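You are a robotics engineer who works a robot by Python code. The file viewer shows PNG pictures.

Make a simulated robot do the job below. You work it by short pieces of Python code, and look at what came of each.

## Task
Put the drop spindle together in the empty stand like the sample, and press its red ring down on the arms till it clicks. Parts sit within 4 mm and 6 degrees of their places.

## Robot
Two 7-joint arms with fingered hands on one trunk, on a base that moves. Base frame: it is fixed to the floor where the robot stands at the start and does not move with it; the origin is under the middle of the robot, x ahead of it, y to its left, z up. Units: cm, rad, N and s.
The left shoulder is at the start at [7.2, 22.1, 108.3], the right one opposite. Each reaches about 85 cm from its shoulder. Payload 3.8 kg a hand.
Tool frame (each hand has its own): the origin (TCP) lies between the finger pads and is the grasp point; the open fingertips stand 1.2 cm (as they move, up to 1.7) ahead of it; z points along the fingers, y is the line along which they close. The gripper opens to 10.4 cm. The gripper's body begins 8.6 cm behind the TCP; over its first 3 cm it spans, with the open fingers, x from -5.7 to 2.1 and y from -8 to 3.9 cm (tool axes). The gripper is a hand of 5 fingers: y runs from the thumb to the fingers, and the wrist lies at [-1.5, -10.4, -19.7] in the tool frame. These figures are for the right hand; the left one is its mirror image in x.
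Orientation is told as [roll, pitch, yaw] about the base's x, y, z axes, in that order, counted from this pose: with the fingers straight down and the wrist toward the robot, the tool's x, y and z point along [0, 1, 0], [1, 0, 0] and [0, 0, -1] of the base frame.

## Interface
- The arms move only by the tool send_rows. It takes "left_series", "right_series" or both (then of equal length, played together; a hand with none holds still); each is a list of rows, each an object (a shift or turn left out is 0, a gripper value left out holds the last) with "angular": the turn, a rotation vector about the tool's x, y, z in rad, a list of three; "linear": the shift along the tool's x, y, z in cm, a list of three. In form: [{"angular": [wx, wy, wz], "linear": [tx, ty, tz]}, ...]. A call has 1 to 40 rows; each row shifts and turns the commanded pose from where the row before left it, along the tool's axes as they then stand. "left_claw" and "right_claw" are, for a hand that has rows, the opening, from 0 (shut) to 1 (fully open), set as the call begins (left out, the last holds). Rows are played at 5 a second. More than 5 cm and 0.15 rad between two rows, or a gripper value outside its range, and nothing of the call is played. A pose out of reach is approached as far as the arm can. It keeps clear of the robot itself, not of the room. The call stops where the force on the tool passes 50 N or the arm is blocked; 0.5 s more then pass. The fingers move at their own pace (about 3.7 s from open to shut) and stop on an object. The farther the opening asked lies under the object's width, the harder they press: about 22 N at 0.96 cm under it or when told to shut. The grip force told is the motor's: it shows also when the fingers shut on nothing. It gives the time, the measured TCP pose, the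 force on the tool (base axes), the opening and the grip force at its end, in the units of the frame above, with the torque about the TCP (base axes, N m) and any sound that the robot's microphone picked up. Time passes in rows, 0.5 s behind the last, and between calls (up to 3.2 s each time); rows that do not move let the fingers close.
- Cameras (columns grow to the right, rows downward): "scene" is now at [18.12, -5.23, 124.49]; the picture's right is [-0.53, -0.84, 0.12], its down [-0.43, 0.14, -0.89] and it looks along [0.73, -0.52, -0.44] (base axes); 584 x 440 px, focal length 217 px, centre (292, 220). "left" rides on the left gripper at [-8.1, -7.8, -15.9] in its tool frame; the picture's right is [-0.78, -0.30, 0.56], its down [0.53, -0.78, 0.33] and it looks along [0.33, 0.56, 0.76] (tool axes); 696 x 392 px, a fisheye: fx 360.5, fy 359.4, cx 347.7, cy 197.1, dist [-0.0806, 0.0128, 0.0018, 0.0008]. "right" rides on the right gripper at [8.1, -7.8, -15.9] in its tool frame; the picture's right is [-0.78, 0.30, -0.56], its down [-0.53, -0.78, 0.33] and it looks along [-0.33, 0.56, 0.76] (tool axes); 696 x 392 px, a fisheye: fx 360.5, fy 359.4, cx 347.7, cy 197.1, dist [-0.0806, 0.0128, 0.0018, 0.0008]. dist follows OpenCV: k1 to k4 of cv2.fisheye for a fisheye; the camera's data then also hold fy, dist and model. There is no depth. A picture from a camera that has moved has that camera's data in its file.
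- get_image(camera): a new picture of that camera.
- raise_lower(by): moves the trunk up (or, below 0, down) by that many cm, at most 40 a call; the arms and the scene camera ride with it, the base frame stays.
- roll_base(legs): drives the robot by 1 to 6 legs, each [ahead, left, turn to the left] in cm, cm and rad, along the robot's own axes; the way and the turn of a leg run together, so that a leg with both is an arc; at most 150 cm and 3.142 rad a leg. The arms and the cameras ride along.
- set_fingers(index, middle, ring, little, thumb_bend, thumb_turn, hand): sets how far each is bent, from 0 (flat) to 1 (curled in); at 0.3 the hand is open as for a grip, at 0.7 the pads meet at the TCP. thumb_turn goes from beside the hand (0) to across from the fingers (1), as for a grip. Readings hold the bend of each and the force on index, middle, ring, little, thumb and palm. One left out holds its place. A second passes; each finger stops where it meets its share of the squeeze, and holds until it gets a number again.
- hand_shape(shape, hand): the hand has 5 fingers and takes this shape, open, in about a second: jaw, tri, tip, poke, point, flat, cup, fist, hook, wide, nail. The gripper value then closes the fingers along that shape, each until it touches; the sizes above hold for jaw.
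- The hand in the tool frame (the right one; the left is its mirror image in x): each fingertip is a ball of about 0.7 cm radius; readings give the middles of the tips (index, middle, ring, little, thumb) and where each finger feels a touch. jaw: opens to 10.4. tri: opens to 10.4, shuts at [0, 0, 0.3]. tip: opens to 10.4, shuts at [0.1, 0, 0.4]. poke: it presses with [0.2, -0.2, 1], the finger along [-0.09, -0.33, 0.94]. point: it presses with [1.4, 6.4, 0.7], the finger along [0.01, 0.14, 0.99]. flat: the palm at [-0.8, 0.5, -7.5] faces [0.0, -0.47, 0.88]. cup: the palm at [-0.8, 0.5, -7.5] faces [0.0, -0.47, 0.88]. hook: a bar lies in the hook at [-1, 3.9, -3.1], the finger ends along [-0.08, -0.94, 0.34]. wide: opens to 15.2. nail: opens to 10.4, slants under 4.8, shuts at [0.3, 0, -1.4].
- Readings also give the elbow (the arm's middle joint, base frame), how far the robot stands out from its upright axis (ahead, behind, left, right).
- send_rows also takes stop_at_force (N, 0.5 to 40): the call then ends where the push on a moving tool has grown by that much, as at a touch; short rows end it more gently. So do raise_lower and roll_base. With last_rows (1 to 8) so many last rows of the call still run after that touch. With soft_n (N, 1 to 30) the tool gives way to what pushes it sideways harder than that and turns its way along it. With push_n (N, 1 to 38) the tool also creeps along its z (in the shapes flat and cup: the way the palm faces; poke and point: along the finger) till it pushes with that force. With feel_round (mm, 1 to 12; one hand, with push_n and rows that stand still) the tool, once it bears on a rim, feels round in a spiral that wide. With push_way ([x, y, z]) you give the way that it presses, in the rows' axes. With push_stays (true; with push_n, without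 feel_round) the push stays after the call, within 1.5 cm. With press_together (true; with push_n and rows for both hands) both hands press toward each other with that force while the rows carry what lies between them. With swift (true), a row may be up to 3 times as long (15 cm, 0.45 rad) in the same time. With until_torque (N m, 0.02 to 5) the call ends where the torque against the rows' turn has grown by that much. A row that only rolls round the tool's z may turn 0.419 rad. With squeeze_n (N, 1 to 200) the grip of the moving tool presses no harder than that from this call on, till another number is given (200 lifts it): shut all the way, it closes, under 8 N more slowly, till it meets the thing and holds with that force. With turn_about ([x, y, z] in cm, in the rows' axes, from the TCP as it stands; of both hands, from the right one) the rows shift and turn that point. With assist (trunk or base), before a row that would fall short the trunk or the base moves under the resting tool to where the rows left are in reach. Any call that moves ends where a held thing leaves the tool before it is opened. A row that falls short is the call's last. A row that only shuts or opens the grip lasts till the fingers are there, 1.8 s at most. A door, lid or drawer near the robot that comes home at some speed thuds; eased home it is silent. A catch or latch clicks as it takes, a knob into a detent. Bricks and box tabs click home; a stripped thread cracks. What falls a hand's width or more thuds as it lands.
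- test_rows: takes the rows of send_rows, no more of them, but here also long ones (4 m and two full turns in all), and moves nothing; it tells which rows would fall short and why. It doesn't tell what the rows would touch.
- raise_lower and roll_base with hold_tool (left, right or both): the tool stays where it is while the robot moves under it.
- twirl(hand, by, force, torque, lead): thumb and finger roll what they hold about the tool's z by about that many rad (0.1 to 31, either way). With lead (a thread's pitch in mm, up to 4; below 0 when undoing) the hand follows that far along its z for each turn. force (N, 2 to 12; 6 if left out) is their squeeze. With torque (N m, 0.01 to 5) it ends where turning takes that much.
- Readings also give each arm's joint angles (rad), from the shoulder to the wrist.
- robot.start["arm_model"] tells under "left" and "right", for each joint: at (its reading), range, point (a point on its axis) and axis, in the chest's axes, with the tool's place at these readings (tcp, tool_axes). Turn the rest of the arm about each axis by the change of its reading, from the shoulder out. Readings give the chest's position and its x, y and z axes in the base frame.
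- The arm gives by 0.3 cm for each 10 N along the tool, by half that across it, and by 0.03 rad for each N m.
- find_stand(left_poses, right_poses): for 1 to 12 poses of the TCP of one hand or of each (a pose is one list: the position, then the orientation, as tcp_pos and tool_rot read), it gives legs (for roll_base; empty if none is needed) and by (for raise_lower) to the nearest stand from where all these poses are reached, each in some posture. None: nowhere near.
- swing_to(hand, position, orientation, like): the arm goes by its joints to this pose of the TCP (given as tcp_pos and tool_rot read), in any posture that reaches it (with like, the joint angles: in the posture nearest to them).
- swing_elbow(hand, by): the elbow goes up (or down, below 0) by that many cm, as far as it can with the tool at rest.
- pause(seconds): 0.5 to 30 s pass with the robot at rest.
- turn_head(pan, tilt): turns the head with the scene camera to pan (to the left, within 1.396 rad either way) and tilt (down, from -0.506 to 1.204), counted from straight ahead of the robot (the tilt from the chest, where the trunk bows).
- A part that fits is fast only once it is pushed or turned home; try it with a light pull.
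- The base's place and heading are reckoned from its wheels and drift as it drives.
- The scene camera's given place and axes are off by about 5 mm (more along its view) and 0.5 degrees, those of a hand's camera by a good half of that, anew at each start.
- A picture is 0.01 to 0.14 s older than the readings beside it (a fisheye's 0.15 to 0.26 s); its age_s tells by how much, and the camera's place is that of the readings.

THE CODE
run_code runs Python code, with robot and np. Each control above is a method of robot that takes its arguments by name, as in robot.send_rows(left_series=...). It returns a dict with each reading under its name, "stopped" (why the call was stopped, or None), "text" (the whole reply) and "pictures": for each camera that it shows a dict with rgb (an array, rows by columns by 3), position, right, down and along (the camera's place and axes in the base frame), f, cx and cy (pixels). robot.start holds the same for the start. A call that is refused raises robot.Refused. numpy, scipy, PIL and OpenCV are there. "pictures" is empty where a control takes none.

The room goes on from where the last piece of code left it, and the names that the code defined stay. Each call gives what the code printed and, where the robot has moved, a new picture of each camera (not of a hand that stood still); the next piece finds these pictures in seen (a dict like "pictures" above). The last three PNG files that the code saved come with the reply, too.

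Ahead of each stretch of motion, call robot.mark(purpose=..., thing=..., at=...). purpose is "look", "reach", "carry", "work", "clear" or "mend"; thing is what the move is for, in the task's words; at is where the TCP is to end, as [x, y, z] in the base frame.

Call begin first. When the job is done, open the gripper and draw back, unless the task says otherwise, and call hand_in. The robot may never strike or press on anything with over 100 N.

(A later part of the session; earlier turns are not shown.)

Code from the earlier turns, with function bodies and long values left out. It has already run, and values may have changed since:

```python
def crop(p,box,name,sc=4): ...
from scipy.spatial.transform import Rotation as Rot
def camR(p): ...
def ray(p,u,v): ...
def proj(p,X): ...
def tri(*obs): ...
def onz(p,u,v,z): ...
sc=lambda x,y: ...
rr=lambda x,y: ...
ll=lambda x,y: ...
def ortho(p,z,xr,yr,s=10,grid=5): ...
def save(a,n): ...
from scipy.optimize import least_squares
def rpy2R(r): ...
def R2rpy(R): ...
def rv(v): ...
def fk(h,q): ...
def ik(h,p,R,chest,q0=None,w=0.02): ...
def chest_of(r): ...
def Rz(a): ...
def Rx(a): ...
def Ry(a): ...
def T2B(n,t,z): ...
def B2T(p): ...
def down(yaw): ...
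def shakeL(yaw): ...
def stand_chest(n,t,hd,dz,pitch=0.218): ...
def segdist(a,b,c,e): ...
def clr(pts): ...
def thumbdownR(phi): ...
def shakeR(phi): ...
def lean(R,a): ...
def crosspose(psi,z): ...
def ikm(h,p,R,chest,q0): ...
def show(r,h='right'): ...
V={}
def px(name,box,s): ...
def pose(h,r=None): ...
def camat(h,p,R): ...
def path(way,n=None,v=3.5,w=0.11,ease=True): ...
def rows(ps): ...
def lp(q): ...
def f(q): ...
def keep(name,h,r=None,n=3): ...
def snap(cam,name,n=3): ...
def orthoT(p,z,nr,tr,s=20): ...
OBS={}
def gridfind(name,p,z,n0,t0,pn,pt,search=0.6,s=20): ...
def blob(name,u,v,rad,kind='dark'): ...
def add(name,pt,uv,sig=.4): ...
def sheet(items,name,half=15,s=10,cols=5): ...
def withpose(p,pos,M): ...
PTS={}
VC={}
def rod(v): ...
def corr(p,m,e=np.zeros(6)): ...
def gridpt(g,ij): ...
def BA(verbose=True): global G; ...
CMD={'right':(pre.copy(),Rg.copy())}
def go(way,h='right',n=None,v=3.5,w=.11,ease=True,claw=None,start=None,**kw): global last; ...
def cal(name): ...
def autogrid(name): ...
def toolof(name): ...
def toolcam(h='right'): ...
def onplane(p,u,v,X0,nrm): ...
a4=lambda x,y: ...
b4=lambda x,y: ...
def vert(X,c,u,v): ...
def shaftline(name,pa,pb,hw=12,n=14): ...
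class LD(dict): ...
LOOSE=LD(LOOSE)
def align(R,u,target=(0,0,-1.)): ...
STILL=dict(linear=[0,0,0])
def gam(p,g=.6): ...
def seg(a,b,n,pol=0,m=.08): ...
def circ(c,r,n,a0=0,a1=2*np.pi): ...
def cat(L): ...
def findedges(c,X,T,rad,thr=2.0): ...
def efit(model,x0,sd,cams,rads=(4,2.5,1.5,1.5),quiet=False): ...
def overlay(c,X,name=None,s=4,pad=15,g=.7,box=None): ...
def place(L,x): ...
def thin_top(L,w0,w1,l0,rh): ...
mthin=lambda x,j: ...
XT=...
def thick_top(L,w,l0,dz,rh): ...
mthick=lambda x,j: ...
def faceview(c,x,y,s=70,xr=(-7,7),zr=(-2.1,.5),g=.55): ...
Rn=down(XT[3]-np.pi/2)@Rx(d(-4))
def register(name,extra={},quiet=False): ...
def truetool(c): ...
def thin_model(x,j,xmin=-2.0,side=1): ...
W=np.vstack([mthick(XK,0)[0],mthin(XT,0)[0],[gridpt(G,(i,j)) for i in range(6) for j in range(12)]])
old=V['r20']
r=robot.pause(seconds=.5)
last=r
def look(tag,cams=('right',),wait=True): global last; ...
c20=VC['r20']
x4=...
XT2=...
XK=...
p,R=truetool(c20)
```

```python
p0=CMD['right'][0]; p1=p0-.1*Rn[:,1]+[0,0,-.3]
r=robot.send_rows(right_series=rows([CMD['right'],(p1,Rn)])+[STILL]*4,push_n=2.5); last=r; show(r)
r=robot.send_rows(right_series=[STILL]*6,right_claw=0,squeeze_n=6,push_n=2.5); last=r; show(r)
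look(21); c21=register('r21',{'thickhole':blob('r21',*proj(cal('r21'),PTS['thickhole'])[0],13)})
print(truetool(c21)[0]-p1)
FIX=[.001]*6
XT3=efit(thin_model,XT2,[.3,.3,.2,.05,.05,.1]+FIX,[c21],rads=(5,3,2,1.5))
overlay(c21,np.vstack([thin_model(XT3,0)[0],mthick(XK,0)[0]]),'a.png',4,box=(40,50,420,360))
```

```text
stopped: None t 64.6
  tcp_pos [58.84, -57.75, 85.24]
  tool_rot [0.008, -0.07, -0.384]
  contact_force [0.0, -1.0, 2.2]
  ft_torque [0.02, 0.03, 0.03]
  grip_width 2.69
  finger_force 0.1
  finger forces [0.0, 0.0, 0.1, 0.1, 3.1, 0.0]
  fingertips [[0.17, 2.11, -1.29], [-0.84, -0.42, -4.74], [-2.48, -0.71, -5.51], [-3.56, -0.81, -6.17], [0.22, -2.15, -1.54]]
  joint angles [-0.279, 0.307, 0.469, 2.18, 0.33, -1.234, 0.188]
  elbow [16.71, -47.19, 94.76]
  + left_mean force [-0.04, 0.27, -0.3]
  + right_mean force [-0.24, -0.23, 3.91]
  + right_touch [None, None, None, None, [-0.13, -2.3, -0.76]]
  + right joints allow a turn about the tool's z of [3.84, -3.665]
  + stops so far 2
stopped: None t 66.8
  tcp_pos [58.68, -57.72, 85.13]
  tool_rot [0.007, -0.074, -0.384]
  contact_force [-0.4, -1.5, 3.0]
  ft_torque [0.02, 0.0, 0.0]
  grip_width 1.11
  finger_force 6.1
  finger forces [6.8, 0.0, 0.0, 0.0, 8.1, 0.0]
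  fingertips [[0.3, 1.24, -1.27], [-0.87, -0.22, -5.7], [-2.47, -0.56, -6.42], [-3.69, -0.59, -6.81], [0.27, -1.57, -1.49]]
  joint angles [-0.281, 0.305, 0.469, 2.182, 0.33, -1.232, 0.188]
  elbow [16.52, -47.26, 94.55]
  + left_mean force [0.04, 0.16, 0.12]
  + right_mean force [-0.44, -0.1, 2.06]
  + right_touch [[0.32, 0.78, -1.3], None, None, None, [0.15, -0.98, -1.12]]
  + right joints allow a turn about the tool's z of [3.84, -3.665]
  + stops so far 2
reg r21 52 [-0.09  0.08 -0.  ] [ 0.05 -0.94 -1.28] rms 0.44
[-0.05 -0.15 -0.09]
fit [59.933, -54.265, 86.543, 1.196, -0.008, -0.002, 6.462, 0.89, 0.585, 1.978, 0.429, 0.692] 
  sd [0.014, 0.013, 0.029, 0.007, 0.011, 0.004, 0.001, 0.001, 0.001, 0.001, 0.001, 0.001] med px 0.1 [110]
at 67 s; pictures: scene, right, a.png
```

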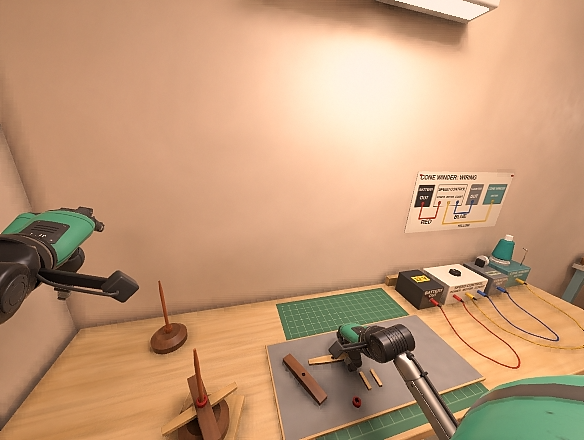

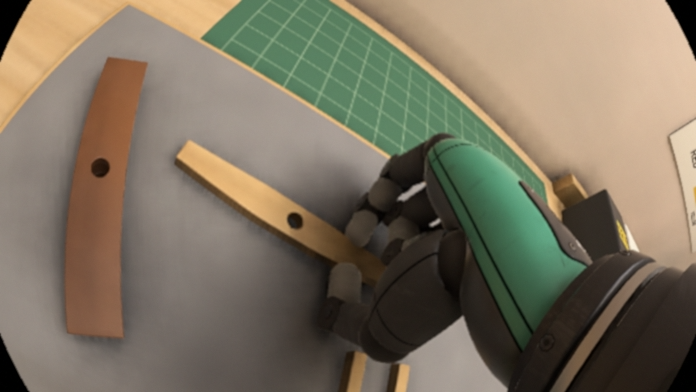

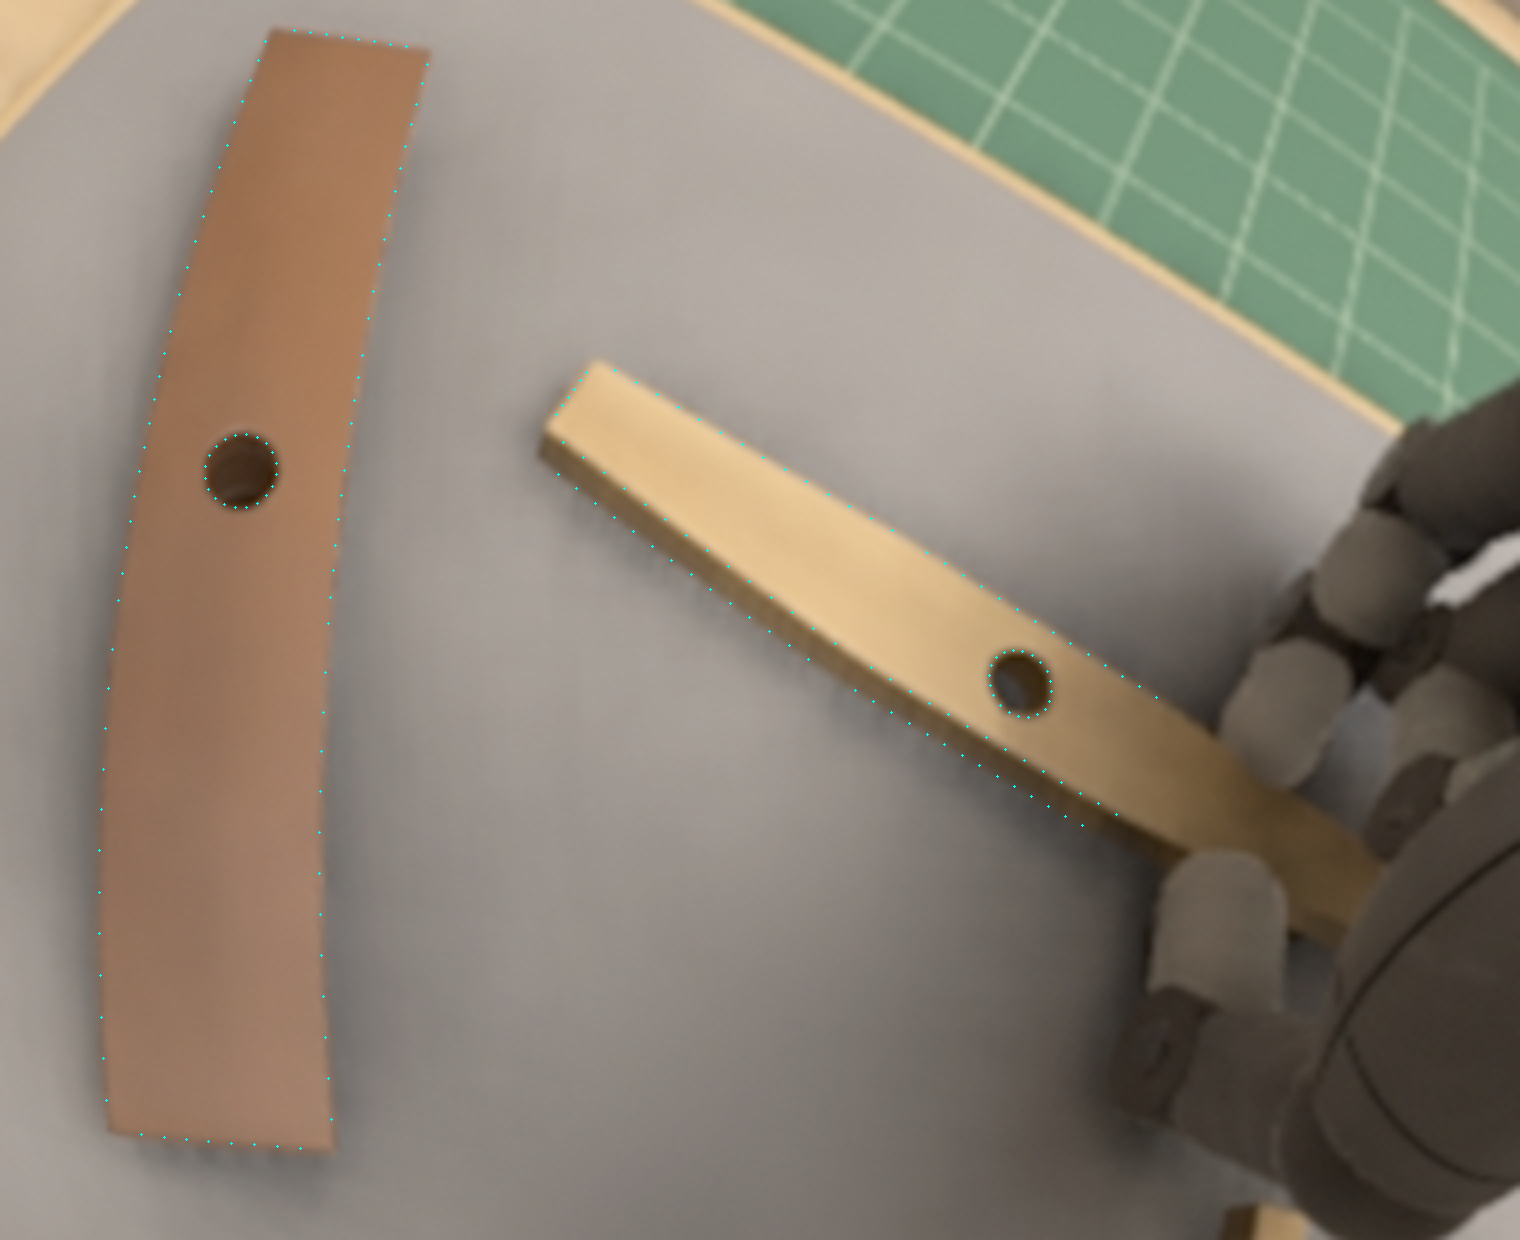

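```python
def x2T(x): return np.array(x[:3]),rod([0,0,x[3]])@rod([0,x[4],0])@rod([x[5],0,0])
def T2x(T): 
    e=Rot.from_matrix(T[1]).as_euler('ZYX'); return np.r_[T[0],e]
def mul(A,B): return A[0]+A[1]@B[0],A[1]@B[1]
def inv(A): return -A[1].T@A[0],A[1].T
XT3=efit(thin_model,[*XT3[:2],XT2[2],XT3[3],0,0,*XT2[6:]],[.3,.3,.001,.05,.0001,.0001,.05,.05,.05,.2,.05,.05],[c21],rads=(1.5,1.5))
HOLD=mul(inv(truetool(c21)),x2T(XT3)); print(HOLD[0],Rot.from_matrix(HOLD[1]).as_euler('ZYX'))
ZT=(XT2[2]+XK[2])/2
def inline(s,dz=0,xk=None):
    xk=XK if xk is None else xk; R=Rz(xk[3]+np.pi/2); p=xk[:3]-s*R[:,0]; p[2]=ZT+dz; return p,R
T0=truetool(c21); T1=mul(inline(8.3,.08),inv(HOLD))
robot.mark(purpose='carry',thing='light arm of the drop spindle',at=[float(x) for x in mul(inline(0),inv(HOLD))[0]])
r=go([(T0[0]+[0,0,.55],T0[1]),T1],start=T0,v=.5,w=.08); show(r)
look(22,('right','scene')); c22=register('r22',{'thickhole':blob('r22',*proj(cal('r22'),PTS['thickhole'])[0],13)})
TT=truetool(c22); print(TT[0]-T1[0],Rot.from_matrix(TT[1]@T1[1].T).as_rotvec()*1000)
xe=np.r_[T2x(mul(TT,HOLD)),XT3[6:]]; print(xe.round(3).tolist())
XT4=efit(thin_model,xe,[.1,.1,.1,.05,.05,.1]+FIX,[c22],rads=(6,3,2,1.5))
overlay(c22,np.vstack([thin_model(XT4,0)[0],mthick(XK,0)[0]]),'a.png',4,box=(10,10,420,320))
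```

```text
fit [59.935, -54.266, 86.538, 1.191, 0.0, -0.0, 6.475, 0.891, 0.588, 1.973, 0.423, 0.69] 
  sd [0.003, 0.005, 0.001, 0.001, 0.0, 0.0, 0.008, 0.003, 0.005, 0.074, 0.004, 0.007] med px 0.08 [110]
[ 3.71 -0.08 -1.31] [-0.01 -0.01 -3.07]
stopped: None t 69.6
  tcp_pos [61.71, -56.61, 85.64]
  tool_rot [0.0, -0.072, 0.117]
  contact_force [0.7, 0.3, -0.9]
  ft_torque [0.01, 0.0, 0.03]
  grip_width 1.07
  finger_force 6.0
  finger forces [5.7, 0.0, 0.0, 0.1, 5.8, 0.0]
  fingertips [[0.3, 1.24, -1.27], [-0.82, -0.16, -5.89], [-2.52, -0.46, -6.46], [-3.64, -0.6, -7.17], [0.27, -1.57, -1.49]]
  joint angles [-0.243, 0.538, 0.463, 2.012, 0.824, -1.168, -0.262]
  elbow [18.61, -53.28, 97.32]
  + right_touch [[0.32, 0.78, -1.28], None, None, None, [0.36, -1.0, -1.36]]
  + right joints allow a turn about the tool's z of [4.363, -3.142]
  + stops so far 2
reg r22 20 [-0.01  0.04 -0.02] [ 0.47  0.62 -0.28] rms 0.12
[-0.03 -0.06 -0.06] [-5.37 -2.24 -6.83]
[60.89, -52.964, 87.03, 1.69, 0.006, -0.002, 6.475, 0.891, 0.588, 1.973, 0.423, 0.69]
fit [60.908, -52.933, 86.947, 1.66, 0.041, -0.019, 6.475, 0.891, 0.588, 1.973, 0.423, 0.69] 
  sd [0.02, 0.008, 0.032, 0.006, 0.01, 0.004, 0.001, 0.001, 0.001, 0.001, 0.001, 0.001] med px 0.1 [110]
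at 70 s; pictures: scene, right, a.png
```

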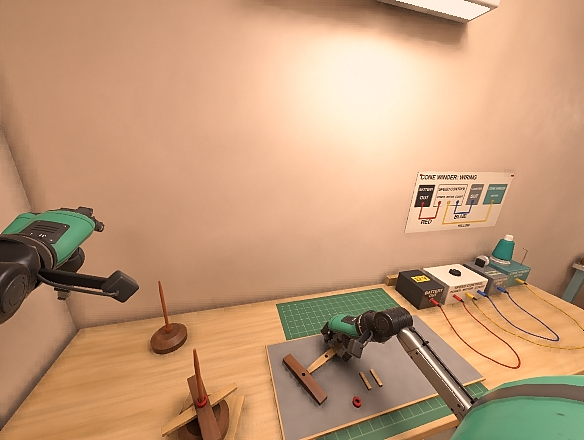

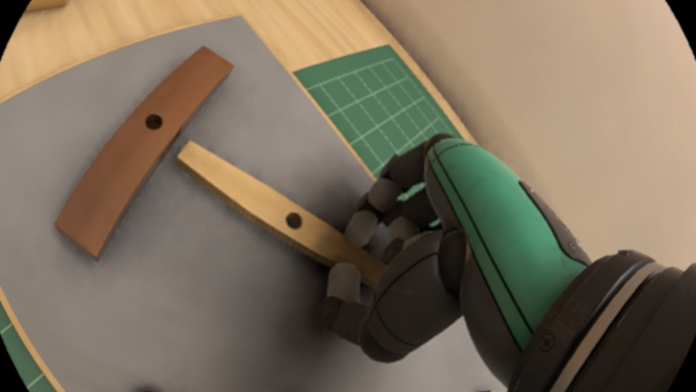

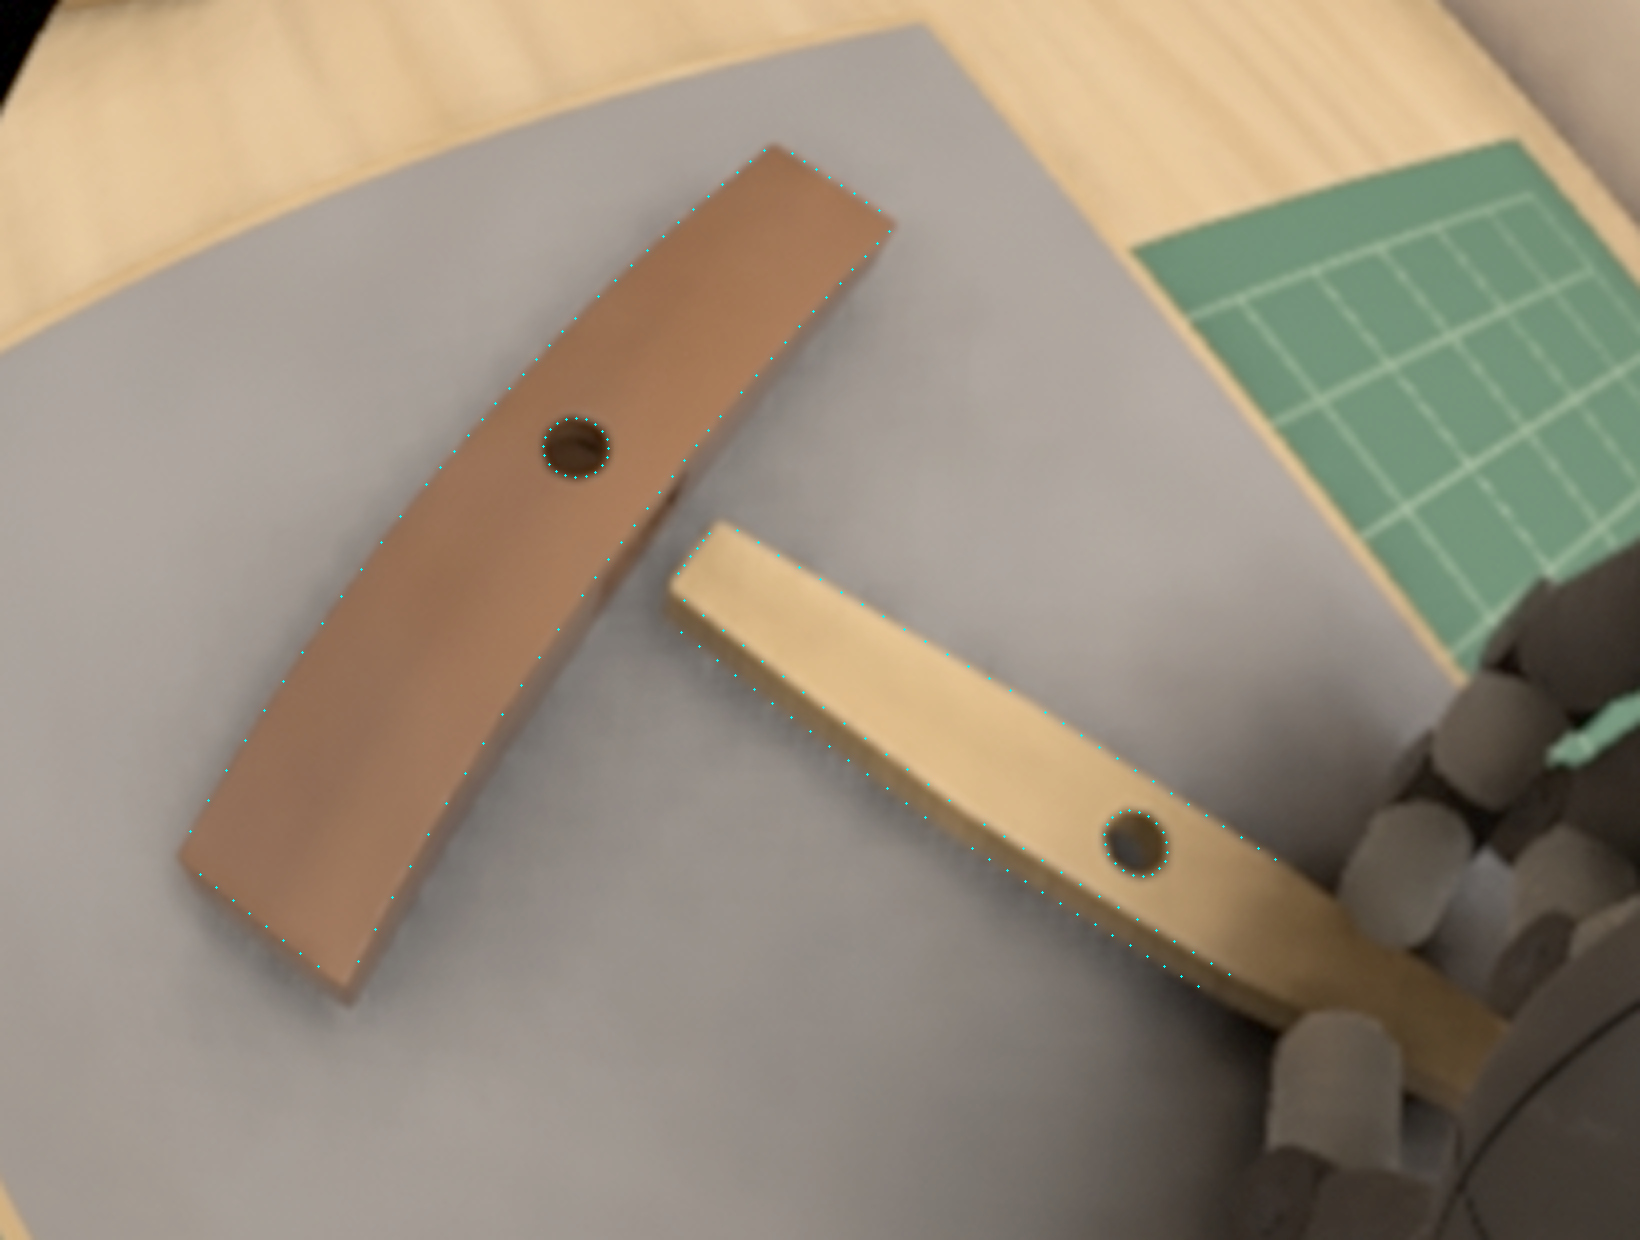

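```python
def thin_dense(x,j,xmin=-2.0,xmax=9,bottom=True):
    L,w0,w1,l0,rh,t=x[6:12]
    def mk(L,w0,w1,l0,rh,t):
        Ls=[seg([L,s*w1,0],[l0,s*w0,0],40,m=.04) for s in(1,-1)]+[seg([l0,s*w0,0],[-l0,s*w0,0],36,m=.02) for s in(1,-1)]+[seg([L,w1,0],[L,-w1,0],14,m=.15),circ([0,0,0],rh,36)]
        if bottom: Ls+=[seg([L,w1,-t],[l0,w0,-t],20),seg([l0,w0,-t],[-l0,w0,-t],18)]
        return Ls
    xx=cat(mk(6.5,.9,.6,2,.43,.7))[0][:,0]; m=(xx>=xmin)&(xx<=xmax)
    X,T=place(mk(L,w0,w1,l0,rh,t),x); return X[m],T[m]
def register2(name,xk=None,fitk=False):
    xk=XK if xk is None else xk
    c=register(name,quiet=True); ks=[k for k in OBS[name] if isinstance(k,tuple)]; W=np.array([gridpt(G,k) for k in ks]).reshape(-1,3); o=np.array([OBS[name][k][:2] for k in ks]).reshape(-1,2)
    c0=cal(name); X,T=mthick(xk,0); e=np.zeros(6); sdv=np.array([.1]*3+[.002]*3)
    for rad in((2.5,1.5) if c['cam']!='scene' else (1.2,1)):
        E=findedges(c,X,T,rad)
        def f(e):
            cc=corr(c0,np.zeros(6),e); return np.r_[((proj(cc,W)-o)/.15).ravel() if len(W) else [],((proj(cc,X)-E[0])*E[1]).sum(1)[E[2]]/.3,e/sdv]
        s=least_squares(f,e,loss='soft_l1',x_scale=sdv); e=s.x; c=corr(c0,np.zeros(6),e)
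    print('reg',name,len(ks),e[:3],e[3:]*1000); VC[name]=c; return c
c21=register2('r21'); c22=register2('r22'); s22=register2('s22'); s20=register2('s20')
XT3=efit(thin_dense,XT3,[.3,.3,.001,.05,.0001,.0001,.05,.05,.05,.2,.05,.05],[c21],rads=(1.5,1.5))
HOLD=mul(inv(truetool(c21)),x2T(XT3)); TT=truetool(c22); xe=np.r_[T2x(mul(TT,HOLD)),XT3[6:]]; print('rigid',xe[:6].round(3).tolist())
def tipinfo(x,xk=None):
    T=mul(inv(inline(0,xk=xk)),x2T(x)); print('  tip',T[0]+T[1]@[6.5,0,0],'hole',T[0],'pinch',T[0]+T[1]@[-3.4,0,0],'ypr deg',np.degrees(T2x(T)[3:]))
tipinfo(xe)
XT4=efit(thin_dense,np.r_[XT4[:6],XT3[6:]],[.3,.3,.3,.1,.1,.1]+FIX,[c22],rads=(2,1.5)); tipinfo(XT4)
for nm,c_,x_ in(('flat',s20,np.r_[XT2[:6],XT3[6:]]),('now',s22,XT4),('rigid',s22,xe)):
    X,T=thin_dense(x_,0,bottom=False); E=findedges(c_,X,T,1.2); res=((E[0]-proj(c_,X))*E[1]).sum(1); print(nm,[res[a:b].mean().round(2) for a,b in((0,20),(40,60),(152,166))])
save(np.hstack([overlay(s22,np.vstack([thin_model(x_,0)[0][::2],mthick(XK,0)[0]]),s=16,box=(295,345,340,385)) for x_ in(XT4,xe)]),'a.png')
```

```text
reg r21 52 [-0.1   0.09  0.01] [ 0.04 -0.98 -1.49]
reg r22 20 [-0.01  0.04 -0.04] [ 0.2   0.06 -0.42]
reg s22 67 [-0.05  0.01  0.04] [ 0.67 -0.6  -0.71]
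reg s20 89 [-0.03 -0.    0.04] [ 0.56 -0.29 -0.46]
fit [59.927, -54.259, 86.538, 1.191, 0.0, -0.0, 6.477, 0.89, 0.589, 1.974, 0.423, 0.691] 
  sd [0.002, 0.004, 0.001, 0.0, 0.0, 0.0, 0.005, 0.002, 0.003, 0.051, 0.003, 0.005] med px 0.09 [240]
rigid [60.903, -52.963, 87.008, 1.69, 0.006, -0.002]
  tip [-1.84 -0.05 -0.06] hole [-8.34 -0.   -0.02] pinch [-11.74   0.02   0.  ] ypr deg [-0.41  0.34 -0.12]
fit [60.927, -52.934, 86.918, 1.662, 0.038, -0.021, 6.477, 0.89, 0.589, 1.974, 0.423, 0.691] 
  sd [0.016, 0.006, 0.025, 0.005, 0.008, 0.003, 0.001, 0.001, 0.001, 0.001, 0.001, 0.001] med px 0.1 [240]
  tip [-1.83 -0.26 -0.36] hole [-8.32 -0.03 -0.11] pinch [-11.71   0.09   0.02] ypr deg [-2.    2.18 -1.2 ]
flat [np.float64(0.07), np.float64(-0.02), np.float64(0.14)]
now [np.float64(-0.05), np.float64(0.02), np.float64(0.03)]
rigid [np.float64(-0.19), np.float64(-0.28), np.float64(-0.67)]
at 70 s; pictures: a.png
```

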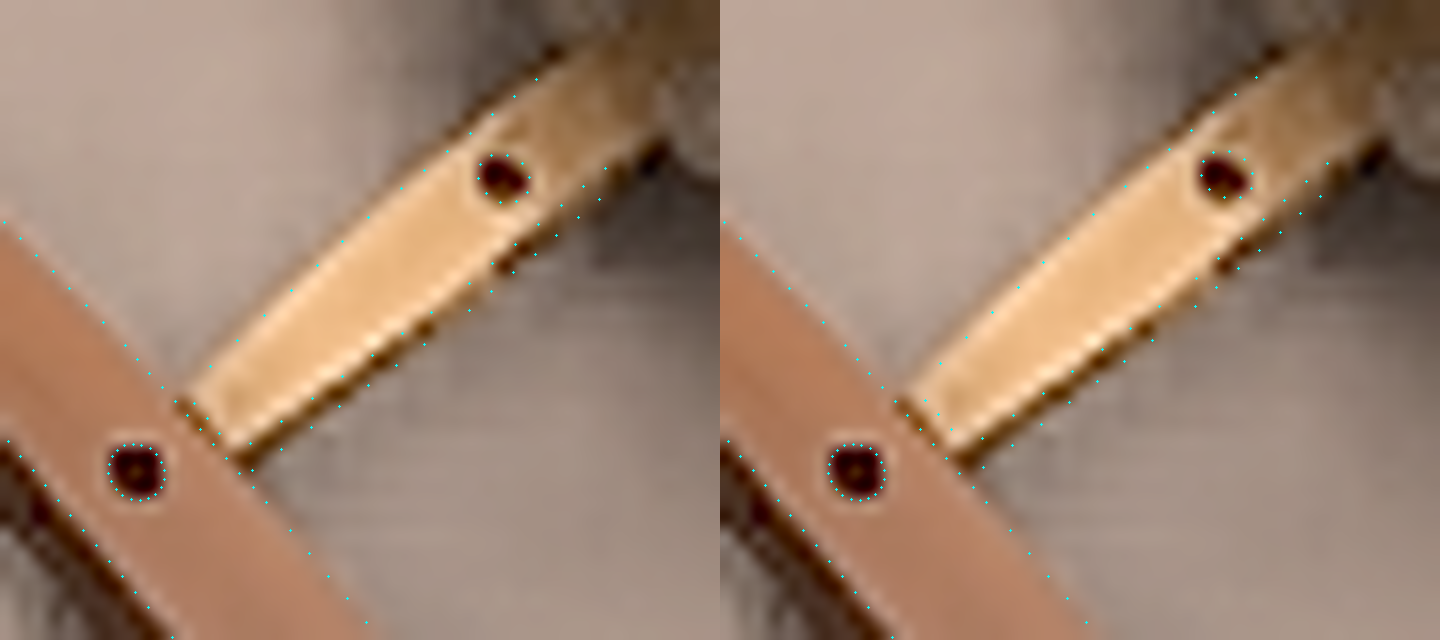

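```python
def measure(tag,xg,xk=None,xmax=9,scene=True,name='a.png'):
    global TT,HOLD,XC
    xk=XK if xk is None else xk
    look(tag,('right','scene')); c=register2('r%s'%tag,xk); TT=truetool(c); xe=np.r_[T2x(mul(TT,HOLD)),XT3[6:]]; print('rigid'); tipinfo(xe,xk)
    cs=[c]+([register2('s%s'%tag,xk)] if scene else [])
    XC=efit(lambda x,j:thin_dense(x,j,xmax=xmax,bottom=j==0),xe,[.1,.1,.1,.05,.05,.05]+FIX,cs[:1],rads=(4,2,1.5),quiet=True); print('hand cam'); tipinfo(XC,xk)
    if scene:
        X,T=thin_dense(XC,0,bottom=False); E=findedges(cs[1],X,T,1.2); res=((E[0]-proj(cs[1],X))*E[1]).sum(1); print('scene res',[res[a:b].mean().round(2) for a,b in((0,20),(40,60),(152,166))])
    overlay(c,np.vstack([thin_model(XC,0)[0],mthick(xk,0)[0]]),name,4,box=(10,10,420,320))
HOLD=mul(inv(TT),x2T(XT4))
r=go([mul(inline(7.95,.0),inv(HOLD))],start=TT,n=3,ease=False); print(r['right_finger forces'])
measure(23,None)
```

```text
[6.3, 0.0, 0.0, 0.0, 6.2, 0.0]
reg r23 19 [-0.06  0.09 -0.01] [ 0.99 -0.76 -2.11]
rigid
  tip [-1.42 -0.03 -0.02] hole [-7.92 -0.05 -0.02] pinch [-11.32  -0.05  -0.02] ypr deg [ 0.12 -0.02 -0.1 ]
reg s23 62 [-0.06 -0.02  0.08] [ 1.48 -0.71 -0.8 ]
hand cam
  tip [-1.47  0.37 -0.13] hole [-7.96  0.09 -0.06] pinch [-11.36  -0.06  -0.02] ypr deg [2.46 0.6  0.81]
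scene res [np.float64(-0.03), np.float64(-0.07), np.float64(0.14)]
at 72 s; pictures: scene, right, a.png
```

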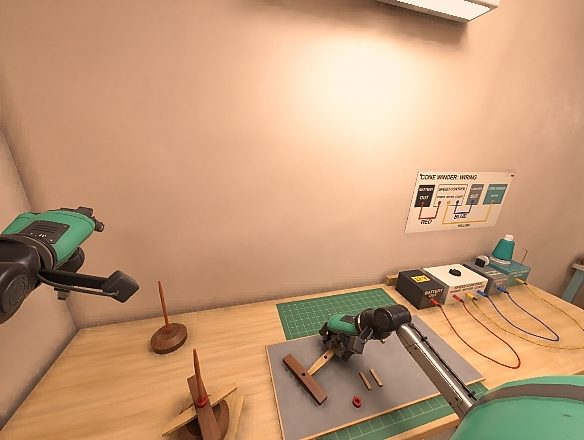

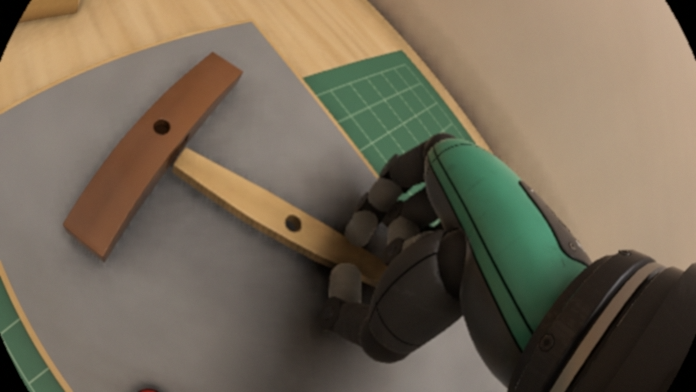

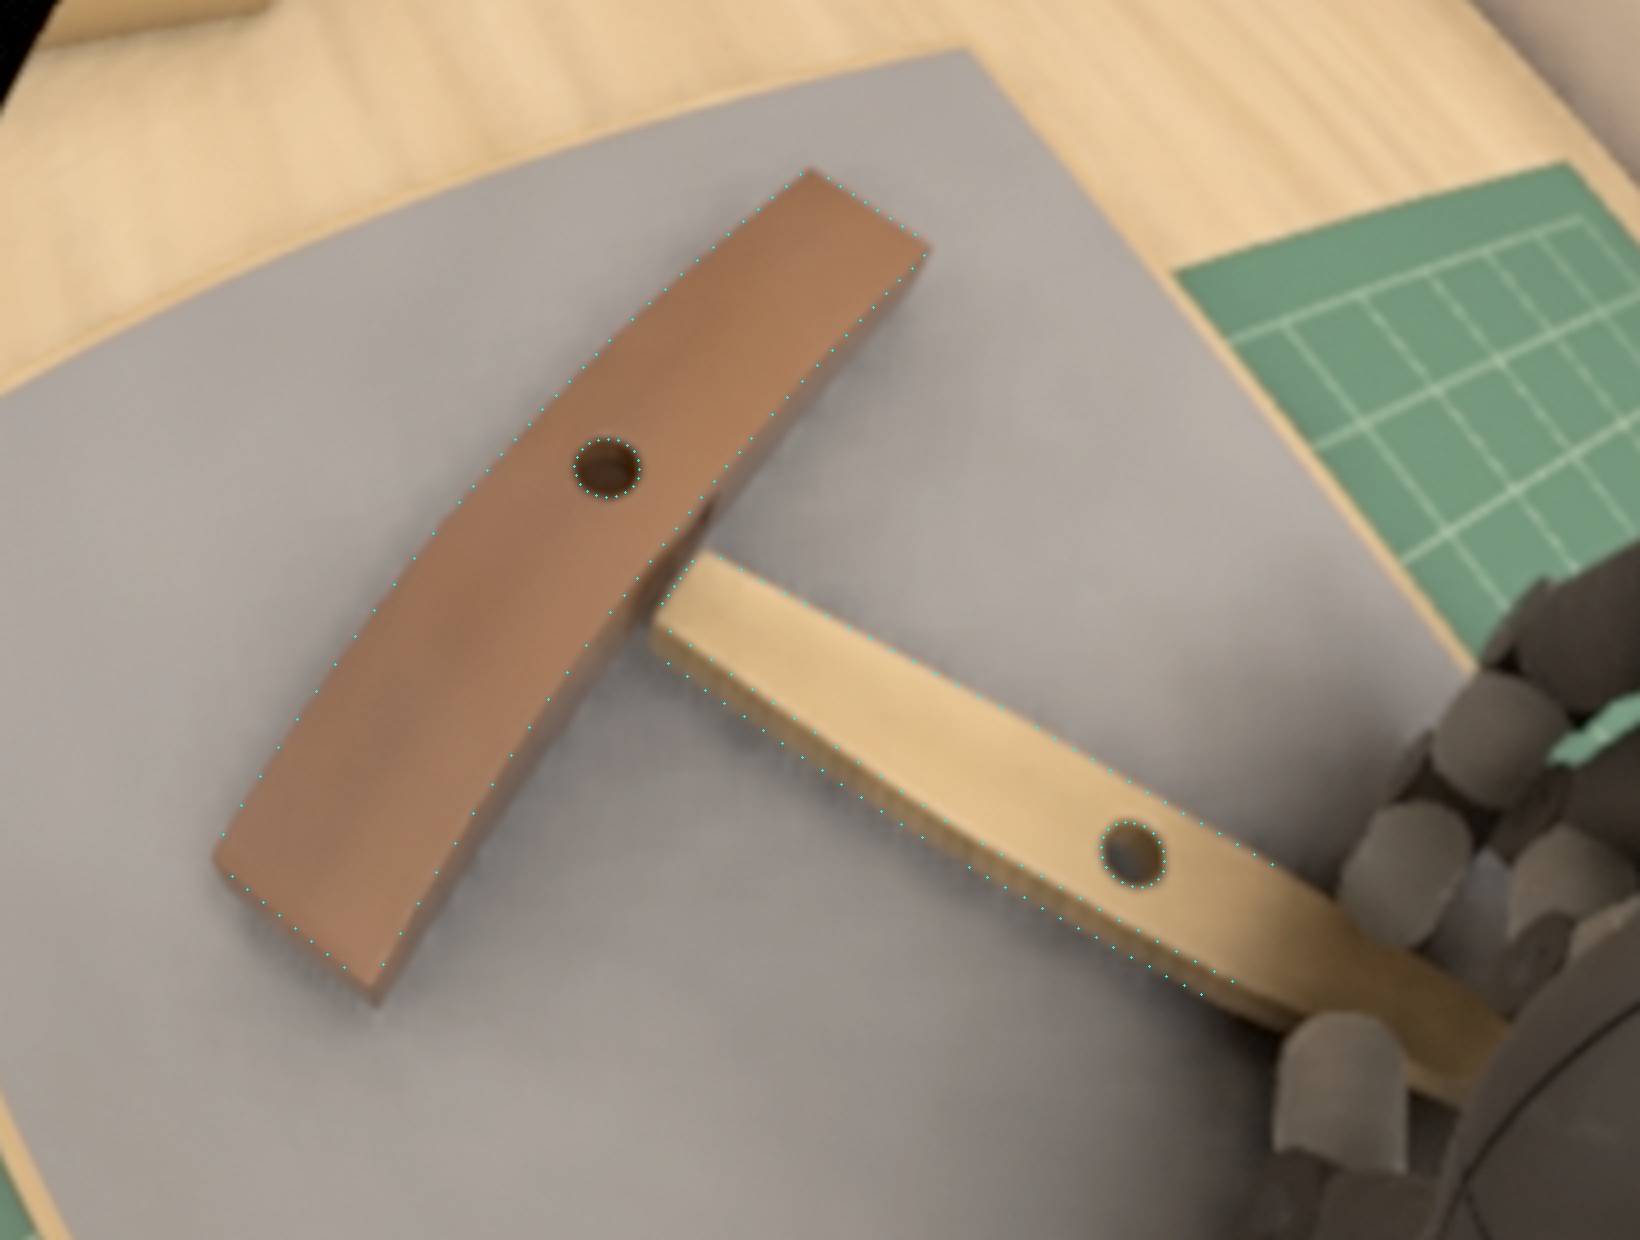

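```python
HOLD=mul(inv(TT),x2T(XC)); last=robot.pause(seconds=1); show(last)
measure(24,None)
```

```text
stopped: None t 72.6
  tcp_pos [61.67, -56.24, 85.63]
  tool_rot [0.041, -0.055, 0.149]
  contact_force [-0.6, -0.4, -0.3]
  ft_torque [0.02, 0.01, 0.0]
  grip_width 1.07
  finger_force 5.8
  finger forces [6.4, 0.0, 0.0, 0.0, 6.3, 0.0]
  fingertips [[0.3, 1.24, -1.27], [-0.82, -0.16, -5.89], [-2.52, -0.46, -6.46], [-3.64, -0.6, -7.17], [0.24, -1.39, -1.5]]
  joint angles [-0.223, 0.557, 0.456, 1.983, 0.887, -1.194, -0.286]
  elbow [19.19, -53.92, 97.44]
  + left_mean force [0.18, 0.21, 0.29]
  + right_mean force [0.08, -0.1, -0.2]
  + right_touch [[0.3, 0.67, -1.27], None, None, None, [0.08, -0.87, -1.24]]
  + stops so far 2
reg r24 19 [-0.07  0.09 -0.02] [ 1.08 -1.1  -2.32]
rigid
  tip [-1.47  0.37 -0.13] hole [-7.96  0.09 -0.06] pinch [-11.36  -0.05  -0.03] ypr deg [2.44 0.6  0.78]
reg s24 62 [-0.07 -0.01  0.08] [ 1.43 -0.71 -0.87]
hand cam
  tip [-1.47  0.37 -0.12] hole [-7.96  0.09 -0.06] pinch [-11.36  -0.06  -0.03] ypr deg [2.48 0.53 0.76]
scene res [np.float64(0.0), np.float64(-0.07), np.float64(0.14)]
at 73 s; pictures: scene, a.png
```

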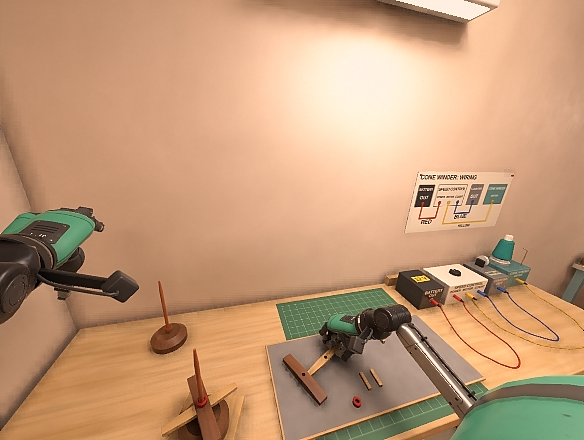

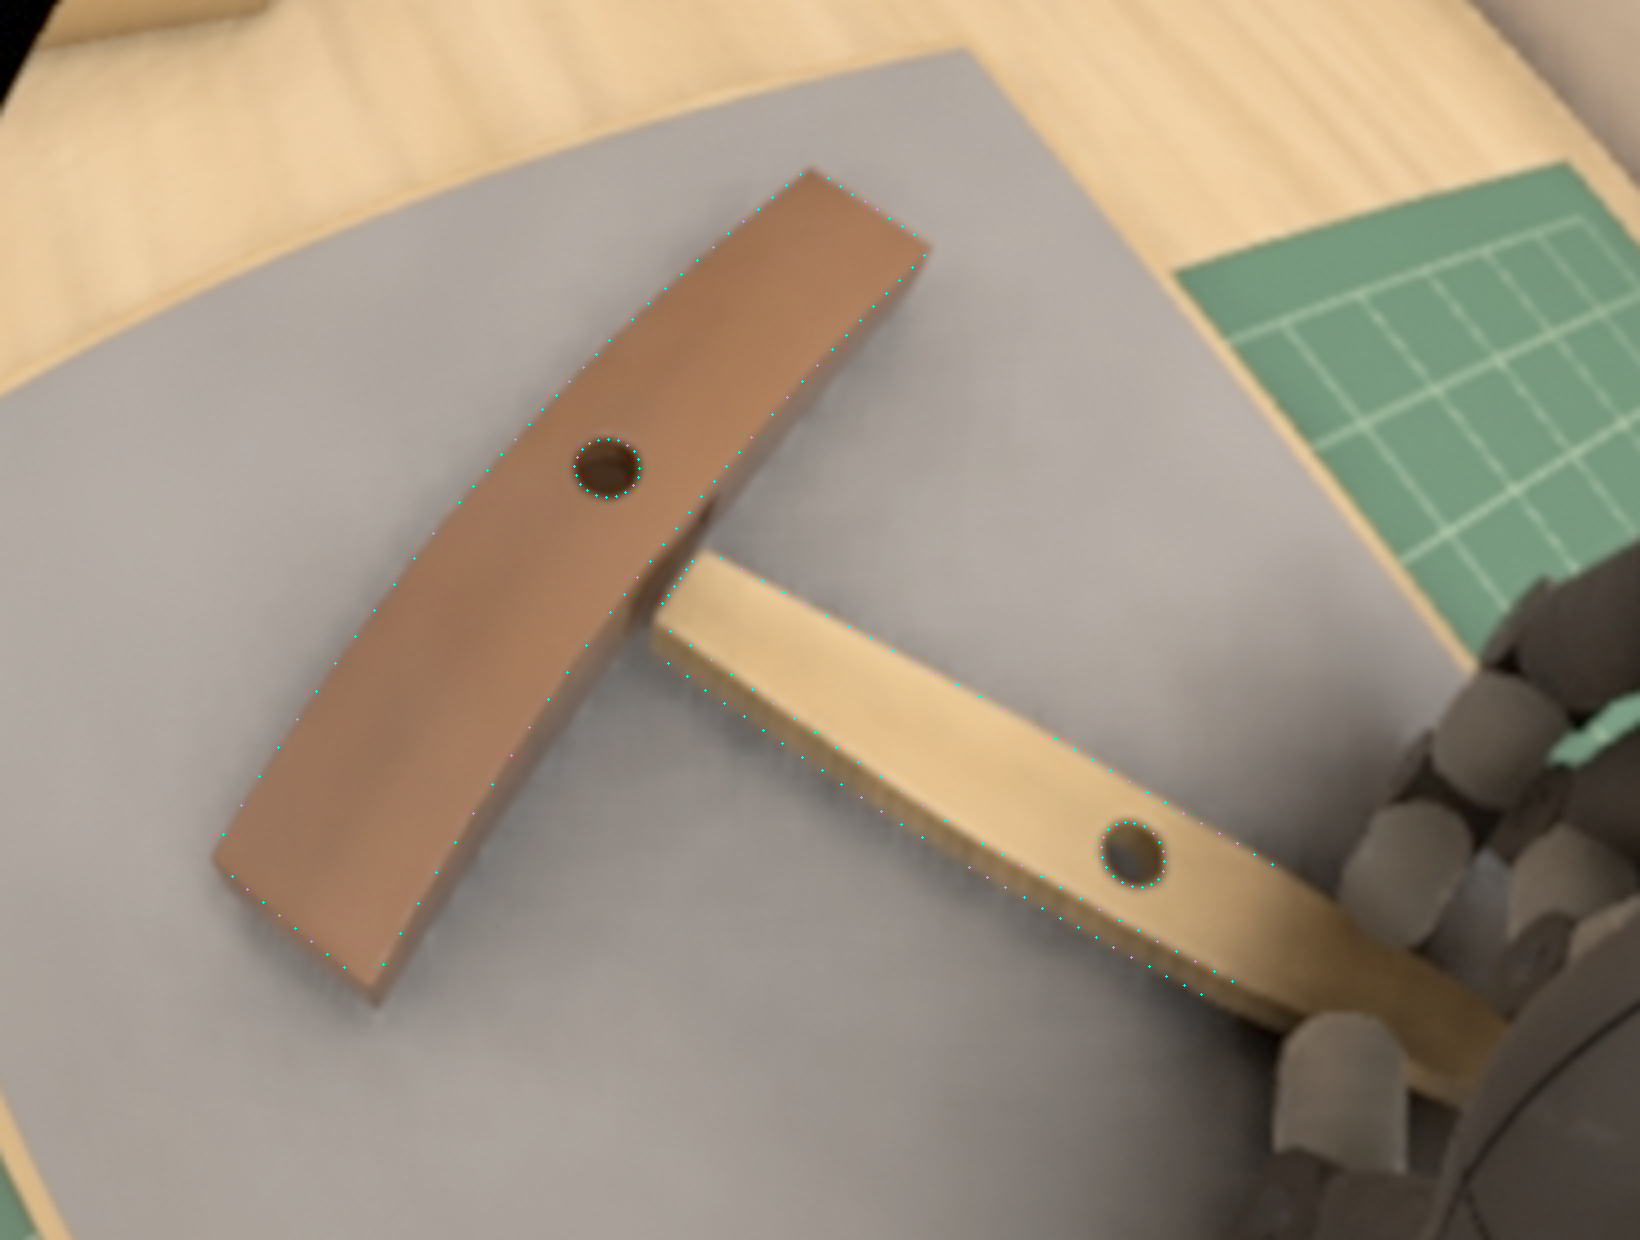

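```python
HOLD=mul(inv(TT),x2T(XC))
r=go([mul(inline(7.87,.06),inv(HOLD))],start=TT,n=4,ease=False); print(r['right_finger forces'])
measure(25,None); crop(gam(V['r25'],.6),(150,115,230,185),'b.png',14)
```

```text
[6.4, 0.0, 0.0, 0.0, 6.3, 0.0]
reg r25 20 [-0.15 -0.04  0.03] [-0.46 -1.67 -2.19]
rigid
  tip [-1.37  0.01  0.09] hole [-7.87  0.03  0.06] pinch [-11.27   0.04   0.05] ypr deg [-0.19 -0.26  0.08]
reg s25 67 [-0.04  0.    0.04] [ 0.7  -0.38 -0.61]
hand cam
  tip [-1.36  0.    0.08] hole [-7.86  0.04  0.09] pinch [-11.26   0.06   0.09] ypr deg [-0.34  0.03  0.26]
scene res [np.float64(-0.05), np.float64(-0.12), np.float64(0.1)]
at 75 s; pictures: scene, a.png, b.png
```

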